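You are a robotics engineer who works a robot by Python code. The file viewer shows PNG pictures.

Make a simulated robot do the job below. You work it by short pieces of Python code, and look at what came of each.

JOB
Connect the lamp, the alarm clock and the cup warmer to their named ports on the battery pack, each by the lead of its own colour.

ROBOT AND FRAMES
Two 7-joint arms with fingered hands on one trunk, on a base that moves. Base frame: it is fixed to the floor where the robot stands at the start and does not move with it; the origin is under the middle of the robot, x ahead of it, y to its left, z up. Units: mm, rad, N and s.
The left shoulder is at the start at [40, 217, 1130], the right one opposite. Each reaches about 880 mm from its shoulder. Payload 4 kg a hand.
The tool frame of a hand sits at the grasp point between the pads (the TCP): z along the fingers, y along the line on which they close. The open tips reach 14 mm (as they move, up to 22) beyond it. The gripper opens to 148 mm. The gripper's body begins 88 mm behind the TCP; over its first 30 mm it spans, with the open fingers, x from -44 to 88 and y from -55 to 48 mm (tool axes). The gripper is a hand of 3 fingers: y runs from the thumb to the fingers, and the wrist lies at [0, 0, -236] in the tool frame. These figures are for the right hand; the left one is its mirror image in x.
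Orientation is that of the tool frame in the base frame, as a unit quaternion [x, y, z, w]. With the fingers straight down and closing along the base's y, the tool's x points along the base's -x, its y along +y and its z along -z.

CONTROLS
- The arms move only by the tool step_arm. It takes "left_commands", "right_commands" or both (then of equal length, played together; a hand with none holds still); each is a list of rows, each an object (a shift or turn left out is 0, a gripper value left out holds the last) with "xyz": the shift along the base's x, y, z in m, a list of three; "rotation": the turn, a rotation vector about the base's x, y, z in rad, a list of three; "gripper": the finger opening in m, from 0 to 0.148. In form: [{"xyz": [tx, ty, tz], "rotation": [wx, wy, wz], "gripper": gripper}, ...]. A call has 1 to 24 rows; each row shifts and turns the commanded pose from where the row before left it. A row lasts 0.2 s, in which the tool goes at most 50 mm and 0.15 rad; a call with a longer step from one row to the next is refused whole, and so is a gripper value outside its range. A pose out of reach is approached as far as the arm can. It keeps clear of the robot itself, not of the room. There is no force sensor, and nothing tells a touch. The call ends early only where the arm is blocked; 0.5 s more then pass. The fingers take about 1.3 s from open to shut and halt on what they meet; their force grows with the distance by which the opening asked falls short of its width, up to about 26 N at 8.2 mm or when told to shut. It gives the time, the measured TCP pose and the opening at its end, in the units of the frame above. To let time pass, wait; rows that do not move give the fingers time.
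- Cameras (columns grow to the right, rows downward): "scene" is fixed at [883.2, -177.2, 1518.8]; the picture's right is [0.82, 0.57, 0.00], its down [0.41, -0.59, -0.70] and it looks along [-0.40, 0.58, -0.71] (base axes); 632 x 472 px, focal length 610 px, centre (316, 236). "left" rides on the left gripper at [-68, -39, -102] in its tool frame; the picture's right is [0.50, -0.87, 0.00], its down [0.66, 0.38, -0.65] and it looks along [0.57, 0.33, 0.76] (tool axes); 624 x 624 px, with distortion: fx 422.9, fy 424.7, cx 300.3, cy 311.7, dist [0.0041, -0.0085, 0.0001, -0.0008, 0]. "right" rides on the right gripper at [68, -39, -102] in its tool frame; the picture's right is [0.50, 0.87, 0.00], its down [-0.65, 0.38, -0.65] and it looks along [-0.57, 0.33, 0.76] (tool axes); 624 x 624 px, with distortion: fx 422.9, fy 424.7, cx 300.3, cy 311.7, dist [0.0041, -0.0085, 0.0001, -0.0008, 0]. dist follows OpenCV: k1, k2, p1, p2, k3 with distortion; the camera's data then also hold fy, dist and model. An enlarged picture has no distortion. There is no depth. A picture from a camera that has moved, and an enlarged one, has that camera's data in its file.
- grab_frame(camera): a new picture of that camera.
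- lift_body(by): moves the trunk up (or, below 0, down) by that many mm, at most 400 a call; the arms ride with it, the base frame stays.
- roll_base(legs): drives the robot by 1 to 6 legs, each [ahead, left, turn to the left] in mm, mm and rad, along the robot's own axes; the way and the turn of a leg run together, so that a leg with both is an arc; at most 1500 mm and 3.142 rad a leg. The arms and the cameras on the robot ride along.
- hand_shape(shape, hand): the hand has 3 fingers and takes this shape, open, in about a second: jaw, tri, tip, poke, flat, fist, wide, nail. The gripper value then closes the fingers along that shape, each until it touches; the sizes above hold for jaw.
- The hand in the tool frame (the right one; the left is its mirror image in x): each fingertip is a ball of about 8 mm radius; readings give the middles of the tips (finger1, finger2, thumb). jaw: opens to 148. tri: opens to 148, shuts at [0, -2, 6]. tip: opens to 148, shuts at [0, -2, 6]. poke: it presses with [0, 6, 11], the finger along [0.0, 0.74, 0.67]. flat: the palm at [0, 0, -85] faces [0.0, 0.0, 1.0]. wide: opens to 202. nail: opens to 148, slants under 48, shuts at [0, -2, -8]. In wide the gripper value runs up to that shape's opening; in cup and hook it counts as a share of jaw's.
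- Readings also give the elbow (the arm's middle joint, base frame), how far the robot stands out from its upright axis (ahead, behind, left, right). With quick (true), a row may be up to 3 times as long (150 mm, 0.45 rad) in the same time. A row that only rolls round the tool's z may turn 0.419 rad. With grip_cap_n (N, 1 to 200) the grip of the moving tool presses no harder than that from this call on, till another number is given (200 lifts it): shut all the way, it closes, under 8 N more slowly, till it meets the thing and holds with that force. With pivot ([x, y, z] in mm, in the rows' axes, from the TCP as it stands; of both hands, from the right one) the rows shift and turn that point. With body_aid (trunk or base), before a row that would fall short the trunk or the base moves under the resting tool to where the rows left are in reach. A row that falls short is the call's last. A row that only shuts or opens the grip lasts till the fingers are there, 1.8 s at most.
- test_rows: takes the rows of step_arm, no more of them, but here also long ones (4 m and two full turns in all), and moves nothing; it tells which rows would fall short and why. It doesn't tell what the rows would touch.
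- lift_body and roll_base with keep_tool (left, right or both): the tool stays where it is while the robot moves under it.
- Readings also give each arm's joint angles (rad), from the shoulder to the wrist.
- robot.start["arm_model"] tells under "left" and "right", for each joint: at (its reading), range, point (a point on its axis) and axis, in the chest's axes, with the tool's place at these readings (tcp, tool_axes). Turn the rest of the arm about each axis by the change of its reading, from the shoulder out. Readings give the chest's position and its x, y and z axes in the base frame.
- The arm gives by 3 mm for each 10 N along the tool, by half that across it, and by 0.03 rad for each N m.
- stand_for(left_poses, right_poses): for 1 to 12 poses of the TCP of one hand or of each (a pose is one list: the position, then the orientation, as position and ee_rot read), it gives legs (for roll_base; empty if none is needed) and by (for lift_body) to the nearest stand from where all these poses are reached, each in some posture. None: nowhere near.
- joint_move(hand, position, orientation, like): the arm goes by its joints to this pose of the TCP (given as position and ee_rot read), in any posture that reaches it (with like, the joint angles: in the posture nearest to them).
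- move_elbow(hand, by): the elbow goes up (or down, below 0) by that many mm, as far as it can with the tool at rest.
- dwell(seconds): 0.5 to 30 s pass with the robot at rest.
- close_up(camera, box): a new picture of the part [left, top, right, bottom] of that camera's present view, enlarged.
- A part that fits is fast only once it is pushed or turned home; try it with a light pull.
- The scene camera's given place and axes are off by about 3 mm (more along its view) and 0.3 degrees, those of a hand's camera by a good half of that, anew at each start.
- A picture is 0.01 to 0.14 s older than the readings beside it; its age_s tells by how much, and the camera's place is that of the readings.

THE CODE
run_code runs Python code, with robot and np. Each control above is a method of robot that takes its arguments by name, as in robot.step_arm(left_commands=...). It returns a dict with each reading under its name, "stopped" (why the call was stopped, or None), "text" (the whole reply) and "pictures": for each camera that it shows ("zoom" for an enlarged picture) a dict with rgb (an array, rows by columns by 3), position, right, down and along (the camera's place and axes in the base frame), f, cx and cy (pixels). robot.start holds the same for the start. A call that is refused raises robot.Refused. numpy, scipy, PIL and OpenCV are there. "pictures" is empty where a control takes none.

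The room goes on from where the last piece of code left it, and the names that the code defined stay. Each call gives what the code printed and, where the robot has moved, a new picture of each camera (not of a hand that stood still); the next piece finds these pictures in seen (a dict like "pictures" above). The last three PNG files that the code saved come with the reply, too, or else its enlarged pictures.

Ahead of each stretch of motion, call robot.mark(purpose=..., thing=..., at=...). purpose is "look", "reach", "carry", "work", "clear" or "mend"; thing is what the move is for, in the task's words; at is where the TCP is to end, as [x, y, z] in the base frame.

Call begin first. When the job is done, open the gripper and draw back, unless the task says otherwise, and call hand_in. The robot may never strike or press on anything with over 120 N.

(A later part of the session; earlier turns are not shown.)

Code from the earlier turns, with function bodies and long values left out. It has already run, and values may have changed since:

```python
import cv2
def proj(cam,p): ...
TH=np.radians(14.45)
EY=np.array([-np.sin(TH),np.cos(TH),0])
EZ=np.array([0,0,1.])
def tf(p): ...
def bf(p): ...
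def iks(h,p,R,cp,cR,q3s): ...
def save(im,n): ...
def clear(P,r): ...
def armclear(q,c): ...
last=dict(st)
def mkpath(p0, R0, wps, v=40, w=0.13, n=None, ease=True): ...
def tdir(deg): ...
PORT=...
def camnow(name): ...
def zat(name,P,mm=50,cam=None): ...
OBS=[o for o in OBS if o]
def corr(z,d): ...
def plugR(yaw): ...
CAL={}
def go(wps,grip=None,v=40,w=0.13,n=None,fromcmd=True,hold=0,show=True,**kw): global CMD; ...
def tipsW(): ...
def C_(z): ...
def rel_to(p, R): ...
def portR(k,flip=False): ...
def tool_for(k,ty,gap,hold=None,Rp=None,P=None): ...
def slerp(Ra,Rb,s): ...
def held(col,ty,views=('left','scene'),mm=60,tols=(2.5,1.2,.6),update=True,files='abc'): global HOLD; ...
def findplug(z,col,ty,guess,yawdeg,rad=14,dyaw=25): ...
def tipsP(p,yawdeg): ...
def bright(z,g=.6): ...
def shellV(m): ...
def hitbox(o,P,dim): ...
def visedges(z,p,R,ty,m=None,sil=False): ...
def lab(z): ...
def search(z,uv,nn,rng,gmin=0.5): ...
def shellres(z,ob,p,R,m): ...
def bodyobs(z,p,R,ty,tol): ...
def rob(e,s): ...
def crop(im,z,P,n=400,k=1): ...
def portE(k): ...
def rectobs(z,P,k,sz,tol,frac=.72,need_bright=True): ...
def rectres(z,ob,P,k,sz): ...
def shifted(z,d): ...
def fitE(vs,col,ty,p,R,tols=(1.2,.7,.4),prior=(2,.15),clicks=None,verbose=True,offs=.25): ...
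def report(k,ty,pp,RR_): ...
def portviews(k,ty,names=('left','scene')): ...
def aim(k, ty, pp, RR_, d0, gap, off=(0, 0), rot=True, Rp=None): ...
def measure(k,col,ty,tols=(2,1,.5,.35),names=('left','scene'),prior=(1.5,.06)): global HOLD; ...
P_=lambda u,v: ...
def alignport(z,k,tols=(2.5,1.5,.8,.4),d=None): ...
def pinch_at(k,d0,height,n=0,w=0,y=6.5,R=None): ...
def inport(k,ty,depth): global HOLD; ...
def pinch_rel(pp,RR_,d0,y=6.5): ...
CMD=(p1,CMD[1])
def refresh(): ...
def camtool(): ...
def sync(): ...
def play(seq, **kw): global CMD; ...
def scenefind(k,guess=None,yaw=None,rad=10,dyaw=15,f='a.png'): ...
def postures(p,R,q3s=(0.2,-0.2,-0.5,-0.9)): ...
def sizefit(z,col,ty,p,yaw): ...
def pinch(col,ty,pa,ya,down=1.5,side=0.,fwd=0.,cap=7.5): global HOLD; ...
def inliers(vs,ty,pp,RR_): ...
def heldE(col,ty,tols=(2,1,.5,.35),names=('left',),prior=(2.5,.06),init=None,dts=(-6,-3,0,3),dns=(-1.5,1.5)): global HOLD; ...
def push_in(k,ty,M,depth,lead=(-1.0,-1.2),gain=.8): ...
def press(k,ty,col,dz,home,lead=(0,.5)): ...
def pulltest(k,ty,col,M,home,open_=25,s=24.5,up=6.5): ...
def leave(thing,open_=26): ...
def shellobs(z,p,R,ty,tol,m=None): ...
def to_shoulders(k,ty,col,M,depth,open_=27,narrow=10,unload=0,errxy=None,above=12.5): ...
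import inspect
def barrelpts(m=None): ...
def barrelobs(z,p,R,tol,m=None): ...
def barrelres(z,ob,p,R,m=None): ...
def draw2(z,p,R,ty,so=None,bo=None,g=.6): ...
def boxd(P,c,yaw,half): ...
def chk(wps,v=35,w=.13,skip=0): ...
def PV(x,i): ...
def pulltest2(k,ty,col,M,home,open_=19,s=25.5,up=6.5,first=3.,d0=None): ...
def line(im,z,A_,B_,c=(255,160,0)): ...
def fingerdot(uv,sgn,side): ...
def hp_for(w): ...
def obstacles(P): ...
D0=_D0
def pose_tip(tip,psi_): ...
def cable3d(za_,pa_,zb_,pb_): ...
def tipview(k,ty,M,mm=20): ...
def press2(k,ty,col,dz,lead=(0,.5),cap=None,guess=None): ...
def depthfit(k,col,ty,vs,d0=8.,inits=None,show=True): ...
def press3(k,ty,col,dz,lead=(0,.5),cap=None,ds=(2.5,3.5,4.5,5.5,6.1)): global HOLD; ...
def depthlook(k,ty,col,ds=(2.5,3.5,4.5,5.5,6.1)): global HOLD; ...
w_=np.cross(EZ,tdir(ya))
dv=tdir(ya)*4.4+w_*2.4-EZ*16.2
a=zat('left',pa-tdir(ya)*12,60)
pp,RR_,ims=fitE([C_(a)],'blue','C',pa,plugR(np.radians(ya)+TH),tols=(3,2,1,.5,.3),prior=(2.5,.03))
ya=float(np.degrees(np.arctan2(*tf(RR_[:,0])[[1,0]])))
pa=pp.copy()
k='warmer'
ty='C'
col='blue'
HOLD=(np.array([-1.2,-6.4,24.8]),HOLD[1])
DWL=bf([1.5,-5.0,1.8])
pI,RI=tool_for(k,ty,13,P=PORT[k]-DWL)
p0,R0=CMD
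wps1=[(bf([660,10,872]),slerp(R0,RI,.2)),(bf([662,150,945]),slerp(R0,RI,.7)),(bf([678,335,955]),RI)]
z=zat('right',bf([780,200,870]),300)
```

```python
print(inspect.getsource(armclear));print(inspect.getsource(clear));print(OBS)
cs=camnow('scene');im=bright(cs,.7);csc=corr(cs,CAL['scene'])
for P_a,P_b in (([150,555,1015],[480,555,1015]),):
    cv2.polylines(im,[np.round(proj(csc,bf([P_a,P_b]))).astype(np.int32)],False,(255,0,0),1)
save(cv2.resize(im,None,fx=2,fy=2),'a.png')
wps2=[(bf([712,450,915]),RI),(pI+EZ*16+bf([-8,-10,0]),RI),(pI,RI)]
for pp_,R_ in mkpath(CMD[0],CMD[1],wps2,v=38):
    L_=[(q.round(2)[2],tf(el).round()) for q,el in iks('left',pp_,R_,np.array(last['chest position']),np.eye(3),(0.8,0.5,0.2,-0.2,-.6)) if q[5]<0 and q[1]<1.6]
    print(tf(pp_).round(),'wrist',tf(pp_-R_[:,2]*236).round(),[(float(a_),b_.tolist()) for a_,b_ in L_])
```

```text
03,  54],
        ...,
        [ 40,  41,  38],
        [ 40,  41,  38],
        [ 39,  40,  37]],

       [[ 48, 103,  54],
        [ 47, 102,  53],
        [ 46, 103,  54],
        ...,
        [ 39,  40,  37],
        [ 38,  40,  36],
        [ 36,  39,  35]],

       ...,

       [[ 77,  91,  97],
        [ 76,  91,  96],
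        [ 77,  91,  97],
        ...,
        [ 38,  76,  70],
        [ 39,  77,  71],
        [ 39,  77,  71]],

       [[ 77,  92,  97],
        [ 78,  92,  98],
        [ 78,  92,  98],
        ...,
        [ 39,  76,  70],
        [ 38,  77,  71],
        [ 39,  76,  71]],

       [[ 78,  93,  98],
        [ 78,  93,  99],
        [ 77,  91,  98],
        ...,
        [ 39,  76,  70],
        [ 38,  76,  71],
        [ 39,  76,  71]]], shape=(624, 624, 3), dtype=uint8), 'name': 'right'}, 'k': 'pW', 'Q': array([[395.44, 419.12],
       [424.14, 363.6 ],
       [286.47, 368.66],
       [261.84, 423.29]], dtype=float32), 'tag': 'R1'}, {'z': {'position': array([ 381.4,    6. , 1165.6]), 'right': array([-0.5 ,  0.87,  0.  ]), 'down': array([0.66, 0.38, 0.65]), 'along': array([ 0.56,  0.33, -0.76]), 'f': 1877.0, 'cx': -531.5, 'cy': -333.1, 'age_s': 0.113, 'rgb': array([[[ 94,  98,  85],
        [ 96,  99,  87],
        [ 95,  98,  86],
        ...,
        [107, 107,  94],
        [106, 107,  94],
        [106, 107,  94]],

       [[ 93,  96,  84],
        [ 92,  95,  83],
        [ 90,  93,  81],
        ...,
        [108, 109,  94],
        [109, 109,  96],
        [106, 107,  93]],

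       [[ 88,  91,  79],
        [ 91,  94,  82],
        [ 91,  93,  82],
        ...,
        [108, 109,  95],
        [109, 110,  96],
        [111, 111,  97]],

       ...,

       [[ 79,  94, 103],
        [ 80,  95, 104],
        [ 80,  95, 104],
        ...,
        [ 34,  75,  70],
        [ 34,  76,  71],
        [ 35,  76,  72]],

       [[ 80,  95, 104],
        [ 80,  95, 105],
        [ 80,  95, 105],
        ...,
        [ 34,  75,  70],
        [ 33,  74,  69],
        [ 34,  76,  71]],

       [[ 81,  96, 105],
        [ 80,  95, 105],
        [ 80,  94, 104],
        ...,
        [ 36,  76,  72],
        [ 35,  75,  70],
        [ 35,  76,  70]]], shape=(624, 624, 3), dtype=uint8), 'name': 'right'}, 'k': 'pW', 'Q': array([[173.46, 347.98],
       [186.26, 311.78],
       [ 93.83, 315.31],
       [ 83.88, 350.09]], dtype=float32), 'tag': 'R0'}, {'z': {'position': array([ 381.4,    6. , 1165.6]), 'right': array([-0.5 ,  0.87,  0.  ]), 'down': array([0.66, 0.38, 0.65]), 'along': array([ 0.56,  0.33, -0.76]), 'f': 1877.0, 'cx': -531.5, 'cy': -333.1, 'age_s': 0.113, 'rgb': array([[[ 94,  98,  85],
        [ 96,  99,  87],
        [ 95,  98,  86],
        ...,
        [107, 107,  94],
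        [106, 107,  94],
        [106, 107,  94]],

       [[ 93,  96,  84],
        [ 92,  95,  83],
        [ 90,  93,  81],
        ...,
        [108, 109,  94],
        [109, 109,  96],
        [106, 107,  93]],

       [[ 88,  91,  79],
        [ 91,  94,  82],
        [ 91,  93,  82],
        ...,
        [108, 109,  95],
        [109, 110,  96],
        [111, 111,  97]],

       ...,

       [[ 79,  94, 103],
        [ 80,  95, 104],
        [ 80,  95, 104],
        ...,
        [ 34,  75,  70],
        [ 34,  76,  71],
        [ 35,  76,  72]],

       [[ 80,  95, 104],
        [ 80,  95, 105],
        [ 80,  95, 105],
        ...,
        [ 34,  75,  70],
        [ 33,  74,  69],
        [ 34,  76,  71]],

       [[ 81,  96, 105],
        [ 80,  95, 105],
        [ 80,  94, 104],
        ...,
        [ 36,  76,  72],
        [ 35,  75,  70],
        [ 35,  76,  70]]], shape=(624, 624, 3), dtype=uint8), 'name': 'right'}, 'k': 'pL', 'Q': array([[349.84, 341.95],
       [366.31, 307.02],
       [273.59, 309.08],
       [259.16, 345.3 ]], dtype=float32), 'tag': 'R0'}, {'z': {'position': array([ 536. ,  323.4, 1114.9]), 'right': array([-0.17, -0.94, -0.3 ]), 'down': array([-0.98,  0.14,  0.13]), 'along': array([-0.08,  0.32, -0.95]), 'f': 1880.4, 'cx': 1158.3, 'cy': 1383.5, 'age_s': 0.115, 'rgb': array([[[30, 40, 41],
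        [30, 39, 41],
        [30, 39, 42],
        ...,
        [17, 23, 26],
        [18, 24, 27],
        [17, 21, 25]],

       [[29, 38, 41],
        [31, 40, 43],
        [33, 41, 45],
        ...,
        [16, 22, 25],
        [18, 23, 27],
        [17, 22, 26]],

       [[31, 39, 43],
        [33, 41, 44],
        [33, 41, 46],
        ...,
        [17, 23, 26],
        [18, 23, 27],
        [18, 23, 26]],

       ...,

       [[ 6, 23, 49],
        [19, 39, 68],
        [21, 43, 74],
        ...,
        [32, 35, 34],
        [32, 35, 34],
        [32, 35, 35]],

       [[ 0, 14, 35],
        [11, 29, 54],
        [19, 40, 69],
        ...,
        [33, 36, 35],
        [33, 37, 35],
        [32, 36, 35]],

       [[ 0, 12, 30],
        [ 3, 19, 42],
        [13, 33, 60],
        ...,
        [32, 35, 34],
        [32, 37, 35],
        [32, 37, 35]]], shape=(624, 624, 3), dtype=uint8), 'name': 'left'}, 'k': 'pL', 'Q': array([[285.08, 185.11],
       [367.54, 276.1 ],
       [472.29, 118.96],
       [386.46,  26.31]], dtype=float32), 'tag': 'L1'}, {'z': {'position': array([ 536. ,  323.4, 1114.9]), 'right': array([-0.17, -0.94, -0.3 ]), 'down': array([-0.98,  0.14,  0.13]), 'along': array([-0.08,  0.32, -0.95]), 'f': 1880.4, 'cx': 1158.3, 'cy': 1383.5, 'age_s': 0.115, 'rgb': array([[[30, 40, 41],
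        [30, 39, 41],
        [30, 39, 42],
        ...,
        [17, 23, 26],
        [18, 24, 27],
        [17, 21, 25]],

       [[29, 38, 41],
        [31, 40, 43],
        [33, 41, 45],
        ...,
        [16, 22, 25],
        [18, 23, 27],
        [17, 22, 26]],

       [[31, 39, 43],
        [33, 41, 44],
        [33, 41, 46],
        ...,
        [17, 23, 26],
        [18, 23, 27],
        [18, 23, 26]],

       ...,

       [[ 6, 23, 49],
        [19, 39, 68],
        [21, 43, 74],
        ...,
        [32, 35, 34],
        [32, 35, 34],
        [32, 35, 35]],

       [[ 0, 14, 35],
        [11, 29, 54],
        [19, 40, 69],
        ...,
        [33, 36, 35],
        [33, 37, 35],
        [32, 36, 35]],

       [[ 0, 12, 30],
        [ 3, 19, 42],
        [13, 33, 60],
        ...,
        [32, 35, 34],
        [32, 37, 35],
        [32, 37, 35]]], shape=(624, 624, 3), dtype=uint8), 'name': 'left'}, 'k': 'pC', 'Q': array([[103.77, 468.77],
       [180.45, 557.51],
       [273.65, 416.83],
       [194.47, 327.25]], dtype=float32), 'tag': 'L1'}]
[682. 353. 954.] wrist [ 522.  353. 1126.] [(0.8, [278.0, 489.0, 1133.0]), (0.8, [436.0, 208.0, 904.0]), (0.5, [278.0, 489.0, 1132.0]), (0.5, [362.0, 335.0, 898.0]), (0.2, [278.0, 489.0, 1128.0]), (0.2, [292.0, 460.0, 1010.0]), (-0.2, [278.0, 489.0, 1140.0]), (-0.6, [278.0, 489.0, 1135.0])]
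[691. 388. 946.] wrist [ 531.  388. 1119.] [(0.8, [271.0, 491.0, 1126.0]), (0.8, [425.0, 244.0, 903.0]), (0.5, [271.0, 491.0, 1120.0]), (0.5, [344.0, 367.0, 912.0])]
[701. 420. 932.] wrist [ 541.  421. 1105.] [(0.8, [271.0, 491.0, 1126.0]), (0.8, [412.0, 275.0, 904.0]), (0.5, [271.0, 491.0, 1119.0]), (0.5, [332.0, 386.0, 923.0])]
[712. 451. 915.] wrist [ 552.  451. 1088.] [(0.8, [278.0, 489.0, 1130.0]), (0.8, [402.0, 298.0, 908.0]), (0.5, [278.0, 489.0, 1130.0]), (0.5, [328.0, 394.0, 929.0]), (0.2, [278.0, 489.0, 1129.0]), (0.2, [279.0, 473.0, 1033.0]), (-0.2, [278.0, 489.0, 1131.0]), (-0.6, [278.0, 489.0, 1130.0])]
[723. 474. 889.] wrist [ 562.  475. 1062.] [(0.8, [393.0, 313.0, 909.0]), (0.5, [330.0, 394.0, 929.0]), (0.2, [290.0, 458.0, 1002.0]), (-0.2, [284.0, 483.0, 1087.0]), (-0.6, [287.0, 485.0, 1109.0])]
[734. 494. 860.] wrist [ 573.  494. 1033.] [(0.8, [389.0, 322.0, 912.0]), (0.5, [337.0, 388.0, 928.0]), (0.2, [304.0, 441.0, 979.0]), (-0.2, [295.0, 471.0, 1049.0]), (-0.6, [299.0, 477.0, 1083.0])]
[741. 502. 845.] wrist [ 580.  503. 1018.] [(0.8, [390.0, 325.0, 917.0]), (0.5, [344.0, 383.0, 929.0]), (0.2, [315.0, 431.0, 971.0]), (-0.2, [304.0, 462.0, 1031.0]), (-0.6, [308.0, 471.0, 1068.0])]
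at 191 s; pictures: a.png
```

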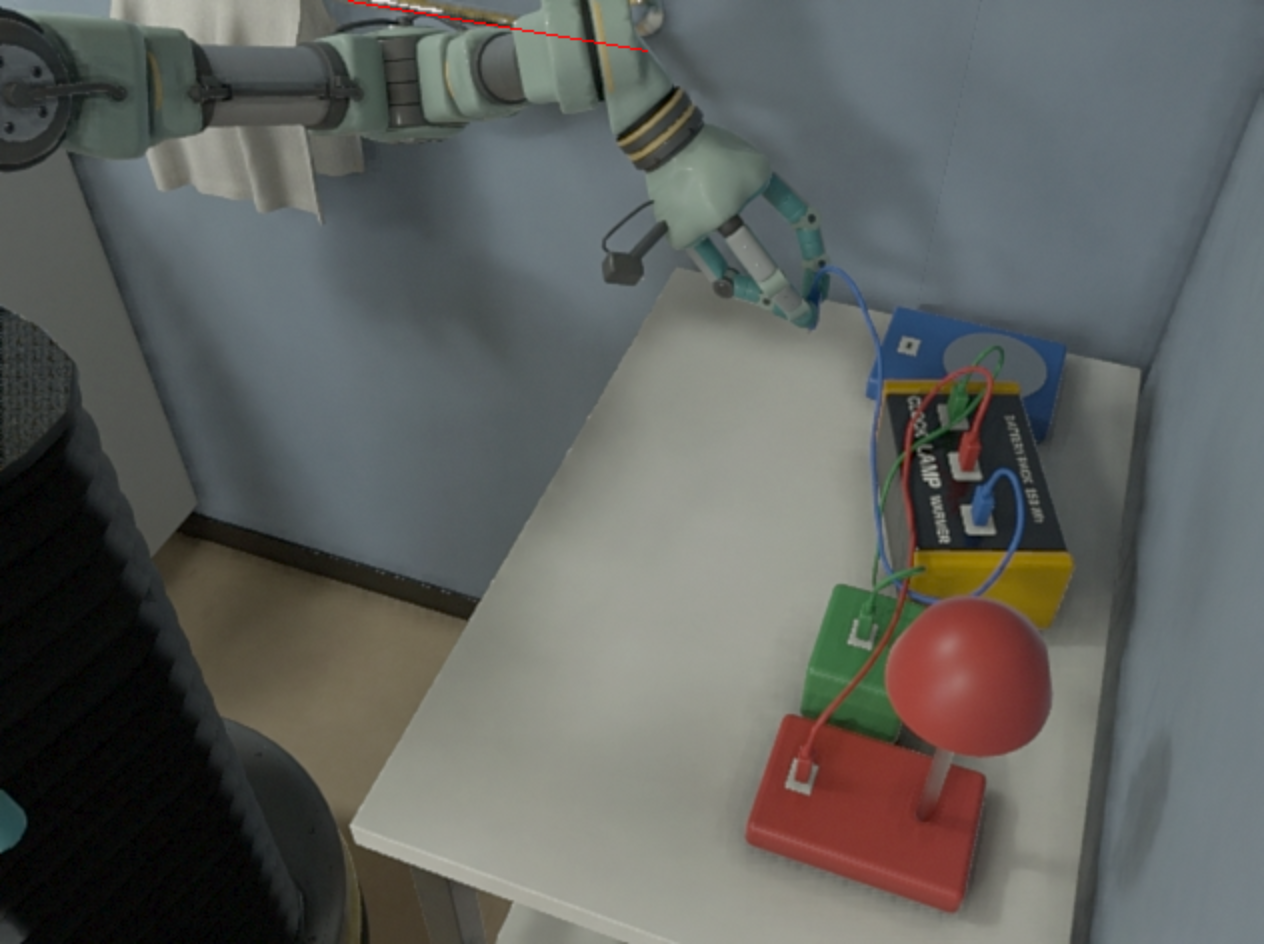

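```python
wps2=[(bf([700,400,908]),RI),(bf([724,470,872]),RI),(pI,RI)]
path=chk(wps2,v=30)
go(wps2,v=30,hold=1)
D0_pack=D0.copy();D0=DWL.copy()
sync();ZCLIP=None;AVOID=k;M=measure(k,col,ty)
z=zat('scene',bf([780,300,860]),400);save(bright(z,.7),'c.png')
```

```text
rows 9
0 [681. 345. 947.] [(100, 'pack', 8), (114, 'pC', 1)]
1 [688. 365. 931.] [(80, 'pack', 8), (102, 'pC', 1)]
2 [695. 386. 917.] [(63, 'pack', 8), (91, 'pC', 0)]
3 [703. 408. 904.] [(50, 'pack', 0), (85, 'pC', 0)]
4 [710. 430. 893.] [(47, 'pack', 0), (70, 'warmer', 8)]
5 [717. 453. 882.] [(56, 'pack', 0), (56, 'warmer', 8)]
6 [726. 475. 869.] [(42, 'warmer', 8), (63, 'pack', 2)]
7 [736. 494. 854.] [(26, 'warmer', 8), (51, 'table', 8)]
8 [741. 502. 845.] [(18, 'warmer', 8), (43, 'table', 8)]
every row is in reach
left fingertips at the last pose, as now bent (base frame): [[601.0, 662.0, 844.0], [595.0, 685.0, 845.0], [591.0, 672.0, 839.0]]
stopped None | t 193.6 | L [740.14 503.44 843.9 ] z [ 0.68 -0.   -0.73] x [0.03 1.   0.03] w 8.7 
   q [0.286, 1.002, 0.291, 1.222, 1.354, -1.339, 0.105] elbow [317. 423. 961.] tips [[-11.8, 4.6, 5.5], [11.9, 4.2, 4.7], [0.0, -5.0, 3.6]] chest [82.5, -38.9, 1130.8]
   rows 10 err [-0.75  0.94 -1.35] [ 2.69 -0.55 -5.01]
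  align left [ 1.48 -0.82  2.56] n [14, 14, 14, 14] rms 0.013
  align scene [ 0.01 -0.77  0.49] n [14, 14, 14, 14] rms 0.031
  fit cost 11.0 n [(21, 16), (19, 14)] sd [0.17 0.17 0.14 0.81 0.28 0.56] offs [-0.11 -0.06]
tip vs port: above 11.22  w -5.86  n 1.98 | rot about t,w,n [-0.02 -0.07 -2.14]
  in hand change (t,w,n) [ 0.08 -0.38  0.82] [-0.12 -0.05 -1.84]
at 194 s; pictures: scene, left, a.png, b.png, c.png
```

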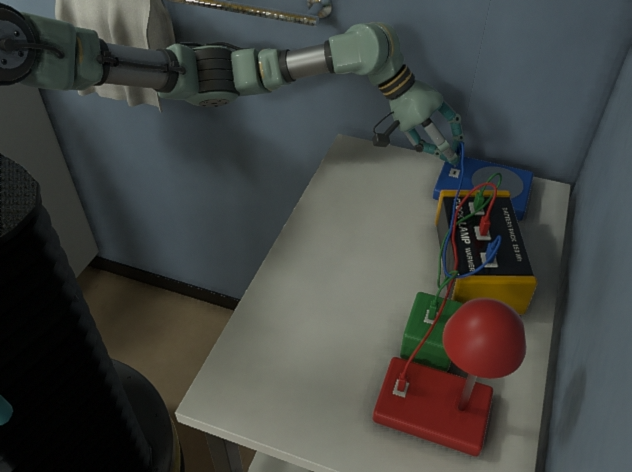

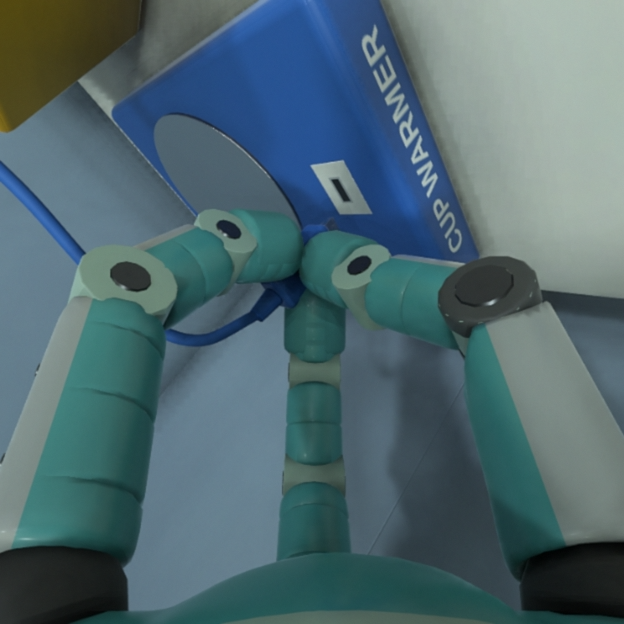

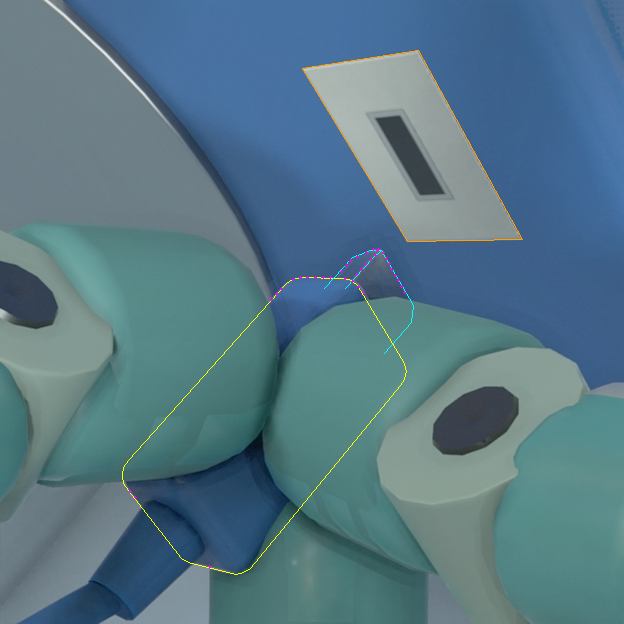

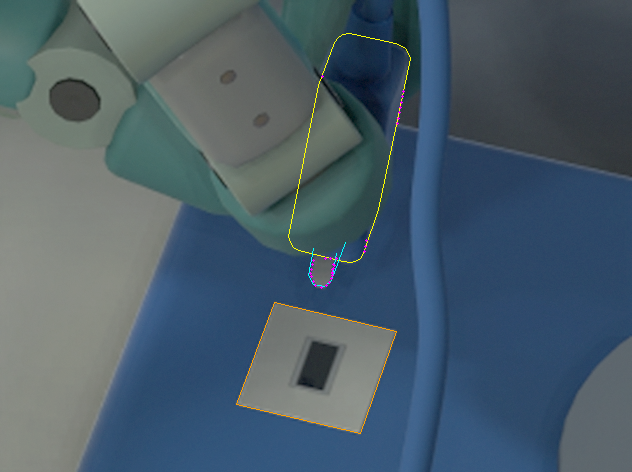

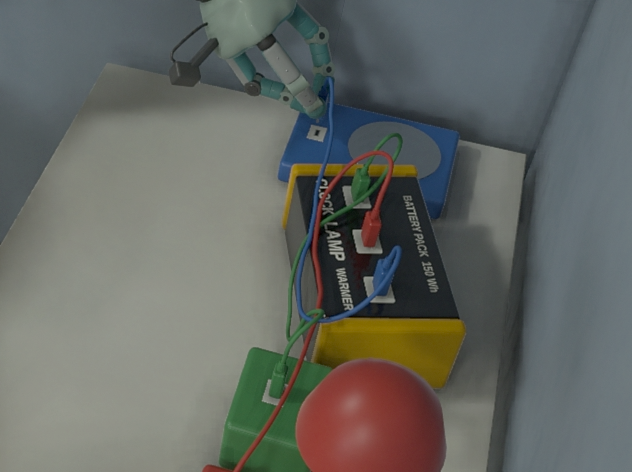

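```python
D0=M[2].copy()
robot.mark(purpose='work',thing='blue plug into the warmer port',at=[float(v) for v in pI-EZ*19-EY*6])
pa_,Ra_=aim(k,ty,*M[:3],2.4)
go([(CMD[0]+(pa_-CMD[0])*[.75,.75,.45],slerp(CMD[1],Ra_,.7)),(pa_,Ra_)],n=4,hold=1)
sync();M=measure(k,col,ty);zc=tipview(k,ty,M)
```

```text
stopped None | t 194.7 | L [742.99 498.88 835.2 ] z [ 0.68 -0.03 -0.73] x [ 0.03  1.   -0.01] w 8.7 
   q [0.291, 0.986, 0.293, 1.197, 1.375, -1.328, 0.089] elbow [317. 419. 953.] tips [[-11.8, 4.6, 5.5], [11.9, 4.2, 4.7], [0.0, -5.0, 3.6]] chest [82.7, -38.8, 1130.7]
   rows 5 err [ 0.28  1.24 -1.19] [-1.29 -2.22 -5.46]
  align left [ 2.26 -0.69  3.85] n [0, 12, 14, 7] rms 0.009
  align scene [-0.02 -0.71  0.55] n [3, 11, 14, 14] rms 0.035
  fit cost 5.4 n [(10, 15), (16, 20)] sd [0.2  0.19 0.18 0.98 0.32 0.65] offs [ 0.04 -0.12]
tip vs port: above 2.05  w 0.09  n 0.01 | rot about t,w,n [-1.07  0.12  0.03]
  in hand change (t,w,n) [-0.39  0.28  0.59] [-1.06 -0.05 -0.25]
at 195 s; pictures: scene, left, a.png, b.png, c.png
```

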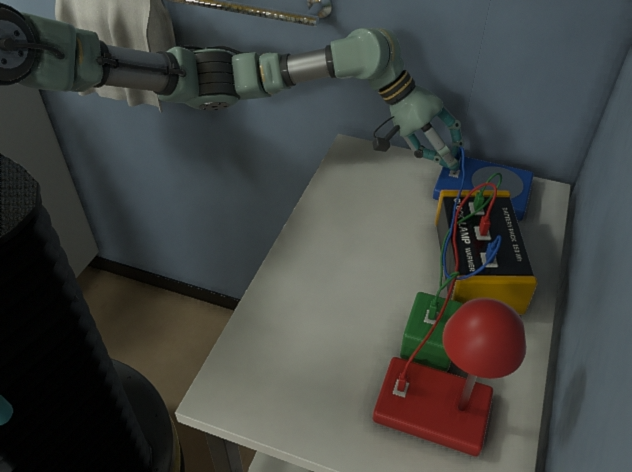

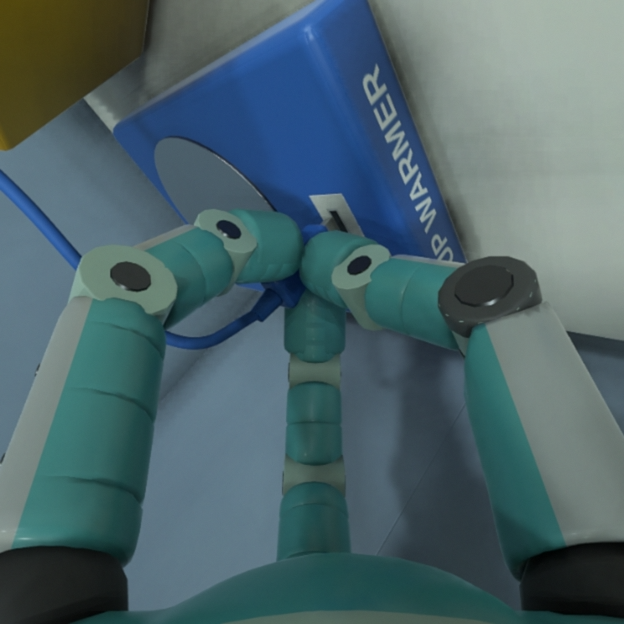

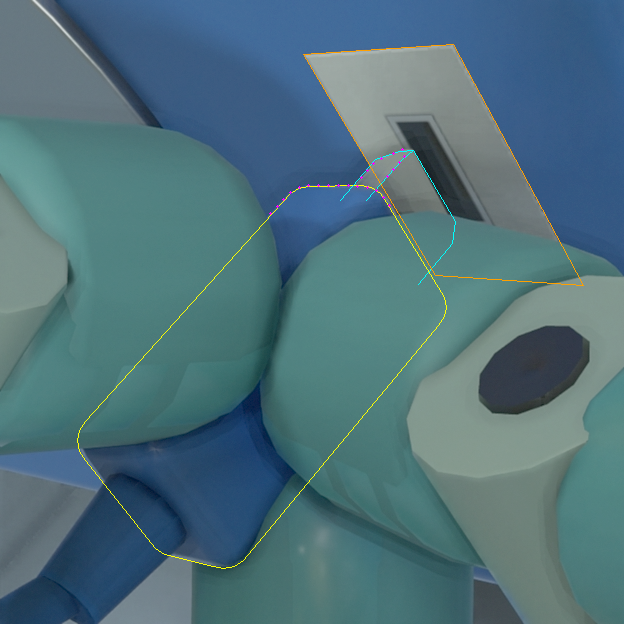

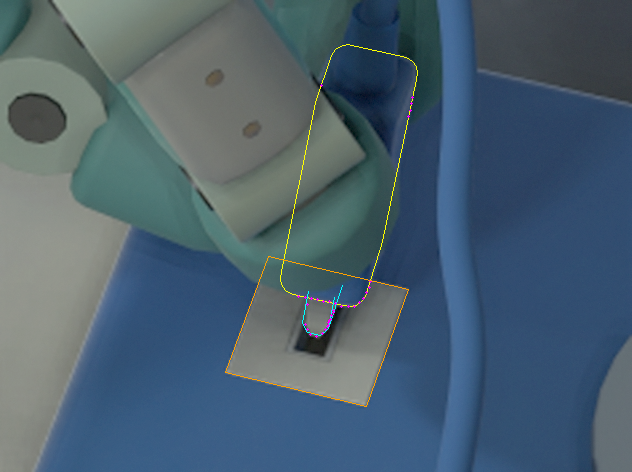

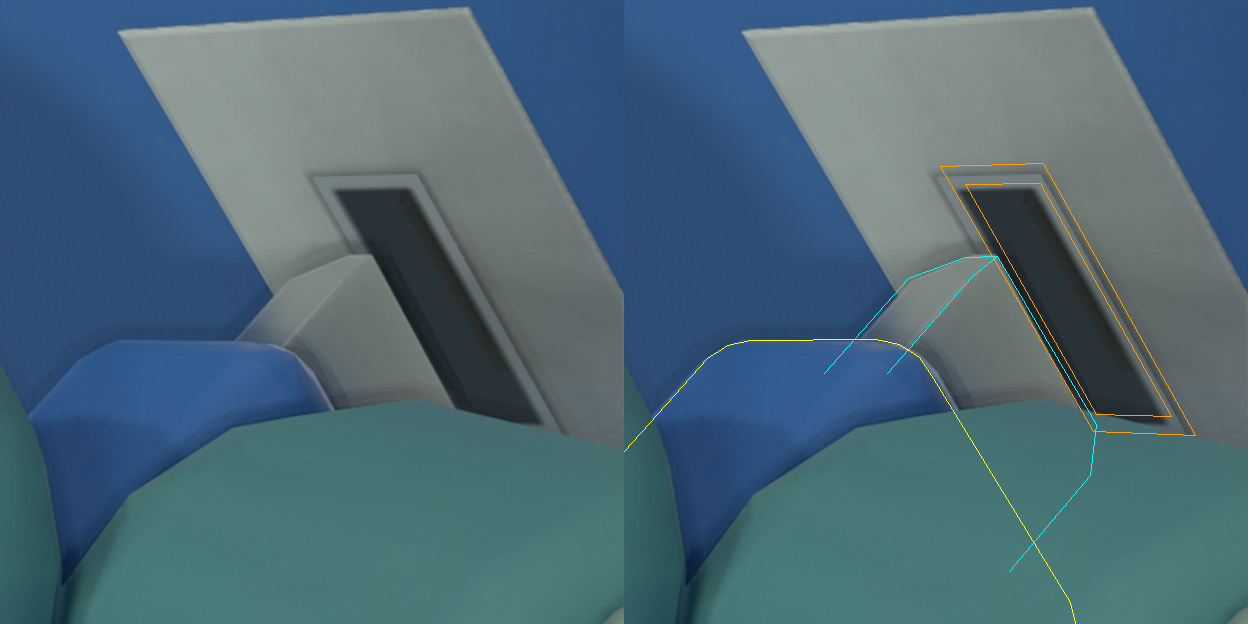

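```python
D0=M[2].copy()
push_in(k,ty,M,6.0,lead=(0,.2))
ZCLIP=PORT[k][2]+.6;M=depthlook(k,ty,col,ds=(0.2,1,2,3,4))
```

```text
tip vs port: above 2.05  w 0.09  n 0.01 | rot about t,w,n [-1.07  0.12  0.03]
stopped None | t 196.3 | L [742.29 498.54 831.9 ] z [ 0.69 -0.03 -0.73] x [ 0.03  1.   -0.01] w 9.0 
   q [0.291, 0.977, 0.295, 1.183, 1.37, -1.309, 0.07] elbow [316. 418. 950.] tips [[-11.8, 4.6, 5.5], [12.0, 5.2, 4.2], [0.0, -5.0, 3.6]] chest [81.2, -38.5, 1130.6]
   err [-0.24  0.83  3.56] [-1.12 -6.74 -3.64]
  align left [ 1.64 -0.68  2.12] n [0, 9, 14, 8] rms 0.021
  align scene [-0.01 -0.65  0.52] n [2, 8, 14, 14] rms 0.039
  depth 0.68 gap 5.58 w,n [-0.15 -0.07] rot [-1.8   2.09  0.95] cost 8.7 [17, 26, 14] inl 50
[[-20.07  10.78   4.21]
 [-21.51 -13.02   3.82]
 [-15.19  -1.32  12.28]]
[[ -5.02 -10.21  25.66]
 [ -4.79  13.61  26.7 ]
 [-12.95   1.75  20.29]]
at 196 s; pictures: scene, left, a.png, b.png, c.png
```

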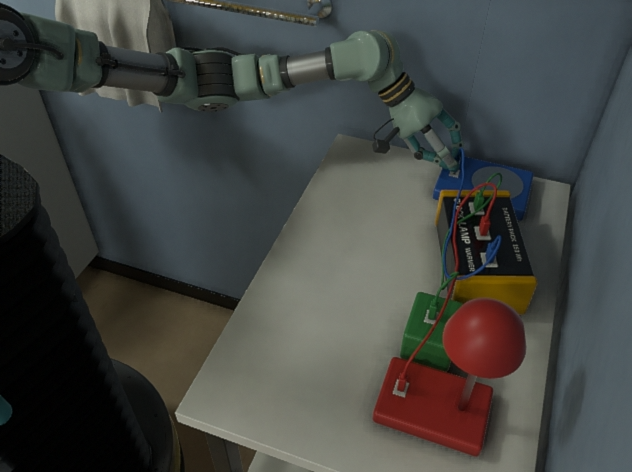

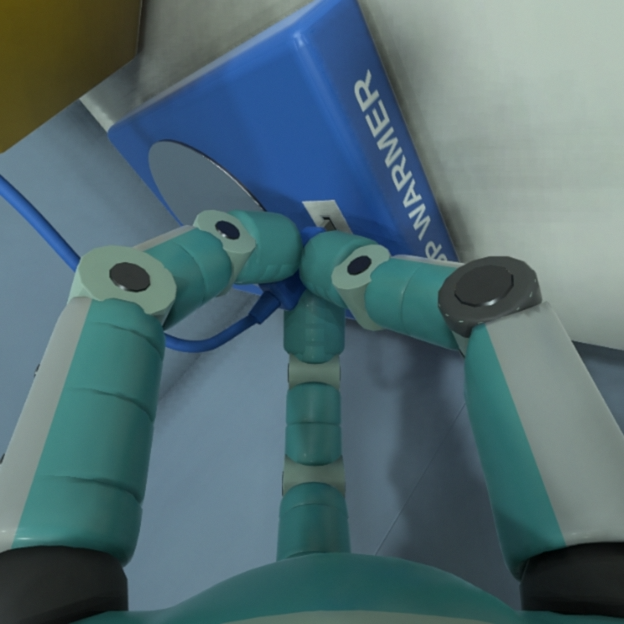

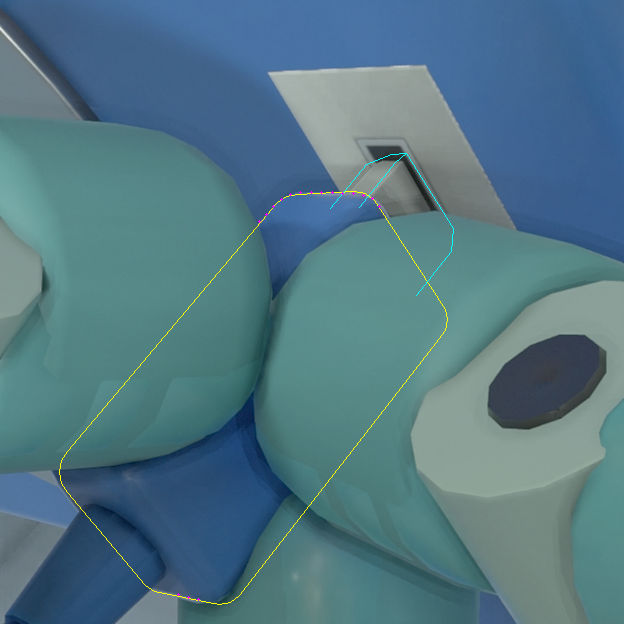

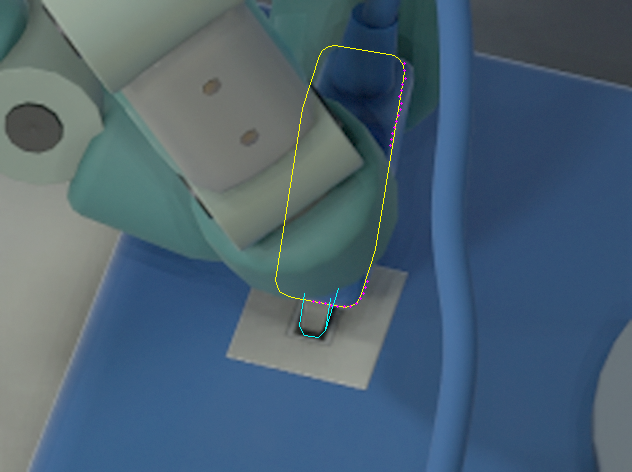

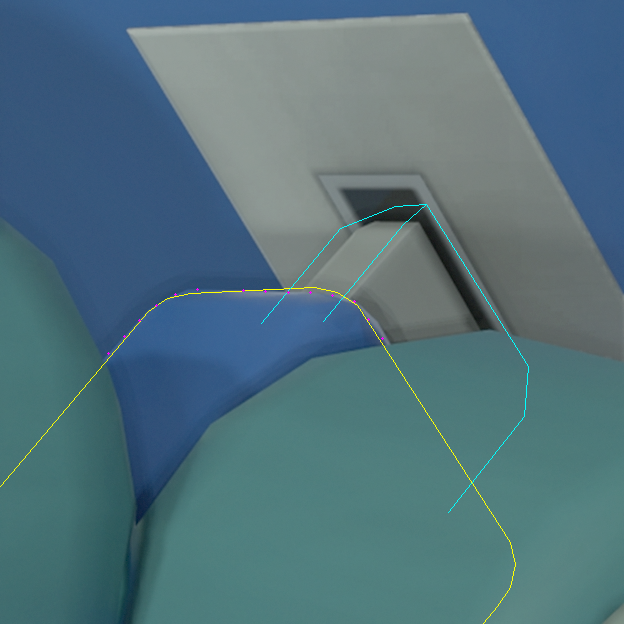

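```python
M=press3(k,ty,col,3.0,lead=(1.3,.2),cap=11,ds=(0.5,1.5,2.5,3.5))
```

```text
stopped None | t 197.5 | L [741.89 497.   828.2 ] z [ 0.69 -0.03 -0.73] x [ 0.03  1.   -0.01] w 7.5 
   q [0.284, 0.974, 0.295, 1.19, 1.363, -1.304, 0.073] elbow [318. 419. 950.] tips [[-11.1, 5.5, 5.0], [11.7, 6.1, 3.9], [0.5, -2.9, 4.6]] chest [80.9, -38.6, 1130.6]
   err [-0.41  0.57  2.86] [  0.54 -10.14  -1.25]
  align left [ 2.5  -1.24  2.34] n [2, 8, 14, 6] rms 0.018
  align scene [-0.02 -0.61  0.48] n [2, 6, 14, 14] rms 0.028
  depth 1.87 gap 4.38 w,n [-0.03 -0.06] rot [ 0.59  0.96 -0.03] cost 2.1 [14, 21, 12] inl 47
[[-19.98  10.3    3.7 ]
 [-20.95 -12.51   4.22]
 [-14.47  -1.18  10.27]]
[[ -4.42 -10.13  24.29]
 [ -4.13  12.69  25.26]
 [-10.47   1.58  18.67]]
at 198 s; pictures: scene, a.png, b.png, c.png
```

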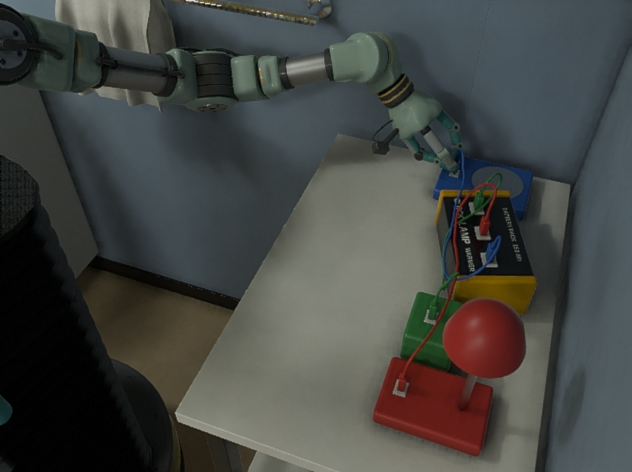

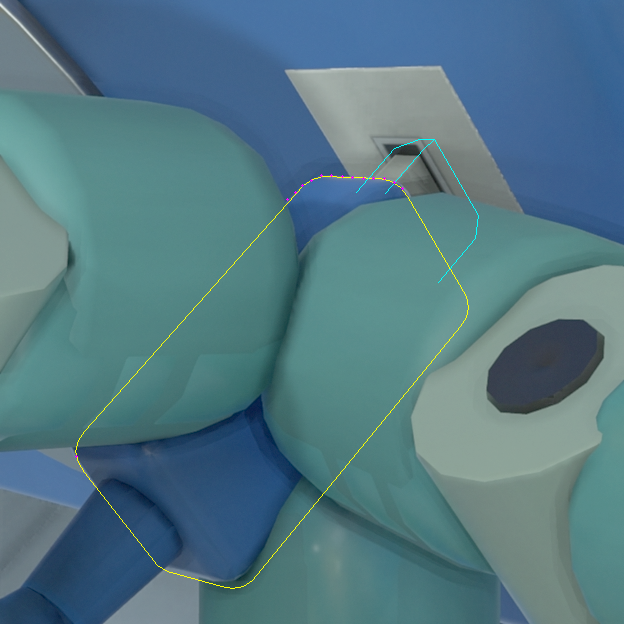

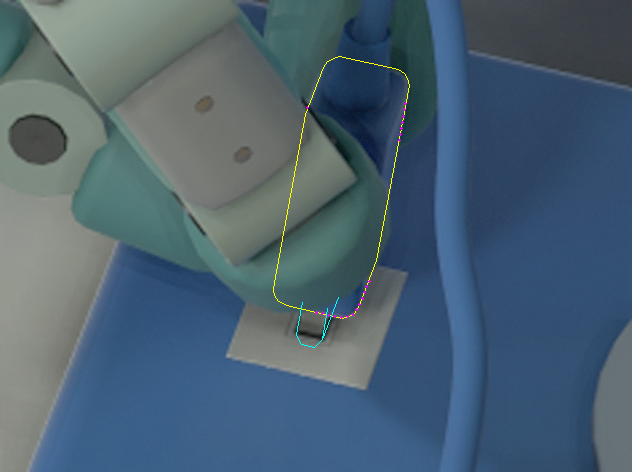

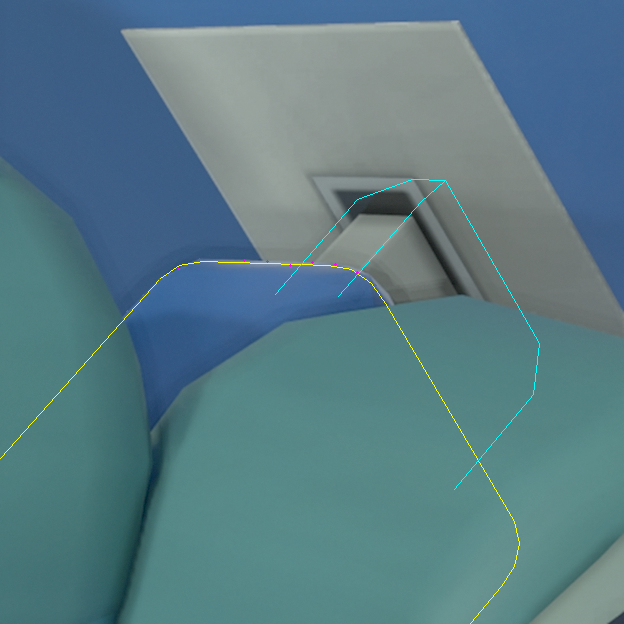

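```python
M=press3(k,ty,col,7.0,lead=(.4,.0),ds=(3.5,4.5,5.5,6.1))
```

```text
stopped None | t 198.8 | L [742.08 496.53 824.9 ] z [ 0.69 -0.03 -0.72] x [ 0.03  1.   -0.01] w 7.1 
   q [0.279, 0.967, 0.298, 1.182, 1.356, -1.286, 0.056] elbow [318. 419. 945.] tips [[-10.3, 6.1, 4.7], [11.7, 6.1, 3.9], [0.4, -3.0, 3.2]] chest [81.0, -40.3, 1130.2]
   err [-0.21  0.51  6.56] [  1.73 -14.82  -2.03]
  align left [ 1.18 -0.58  2.22] n [0, 3, 14, 4] rms 0.007
  align scene [-0.02 -0.46  0.37] n [1, 1, 14, 14] rms 0.017
  depth 6.25 gap 0.01 w,n [ 0.09 -0.  ] rot [ 0.14  0.83 -1.05] cost 4.0 [18, 24, 11] inl 52
[[-19.98   9.01   4.02]
 [-19.96 -13.     4.58]
 [-14.6   -1.54  11.73]]
[[ -4.58  -9.33  19.76]
 [ -4.51  12.68  20.13]
 [-11.9    1.53  14.46]]
at 199 s; pictures: scene, left, a.png, b.png, c.png
```

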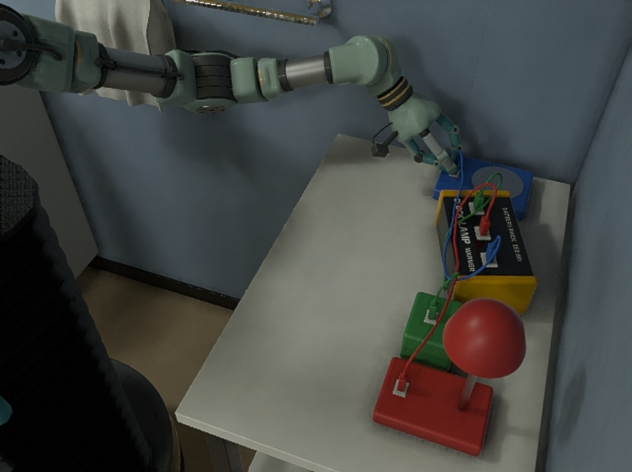

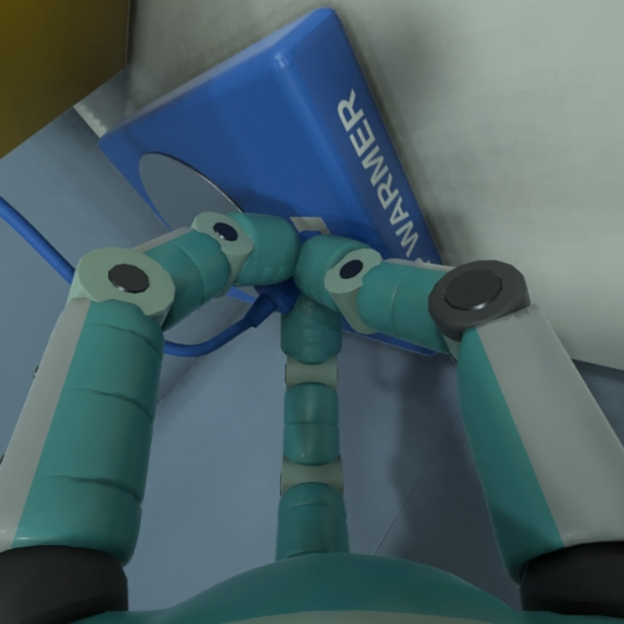

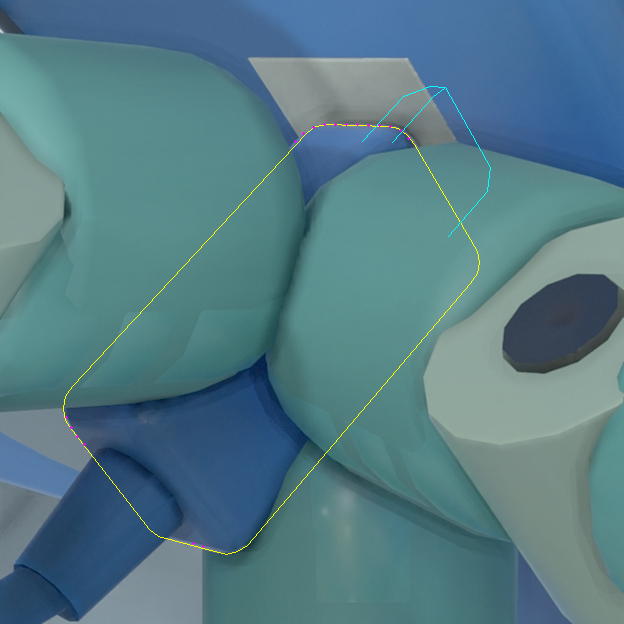

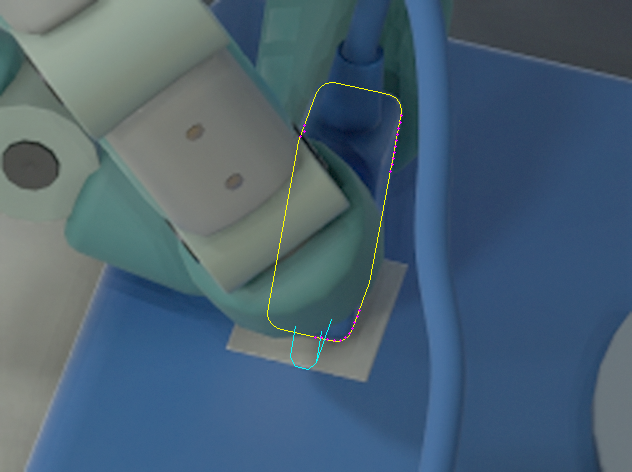

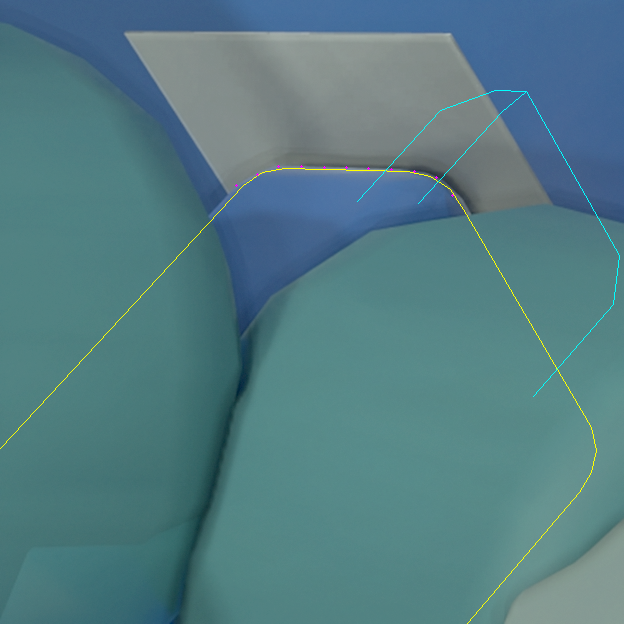

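```python
p0=CMD[0]
robot.mark(purpose='work',thing='light pull on the blue plug in the warmer',at=[float(v) for v in p0+EZ*11.5])
L=bf([.5,0,0])
play([(p0+EZ*3+L,None),(p0+EZ*7+L,None),(p0+EZ*9.5+L,None),(p0+EZ*11.5+L,None),(p0+EZ*11.5+L,None)],grip_cap_n=3.5)
M=depthlook(k,ty,col,ds=(2.5,3.5,4.5,5.5,6.1))
```

```text
stopped None | t 200.4 | L [742.11 497.04 827.7 ] z [ 0.68 -0.03 -0.73] x [ 0.03  1.   -0.01] w 7.9 
   q [0.288, 0.977, 0.288, 1.19, 1.367, -1.311, 0.08] elbow [320. 418. 952.] tips [[-12.4, 4.8, 5.3], [13.0, 5.5, 5.7], [0.2, -4.9, 4.0]] chest [83.2, -37.5, 1130.2]
   err [-0.68  1.02 -2.14] [-0.23 -0.5  -3.74]
  align left [ 1.04 -1.22  1.75] n [2, 3, 14, 4] rms 0.009
  align scene [-0.19 -0.48  0.52] n [0, 3, 14, 10] rms 0.016
  depth 5.91 gap 0.34 w,n [ 0.23 -0.13] rot [-0.66  1.12 -1.34] cost 8.7 [21, 29, 15] inl 58
[[-21.97  11.01   3.84]
 [-21.24 -14.37   2.68]
 [-16.03  -1.51  11.75]]
[[ -4.32 -11.69  21.97]
 [ -2.78  13.67  21.86]
 [-11.93   1.07  16.17]]
at 200 s; pictures: scene, left, a.png, b.png, c.png
```

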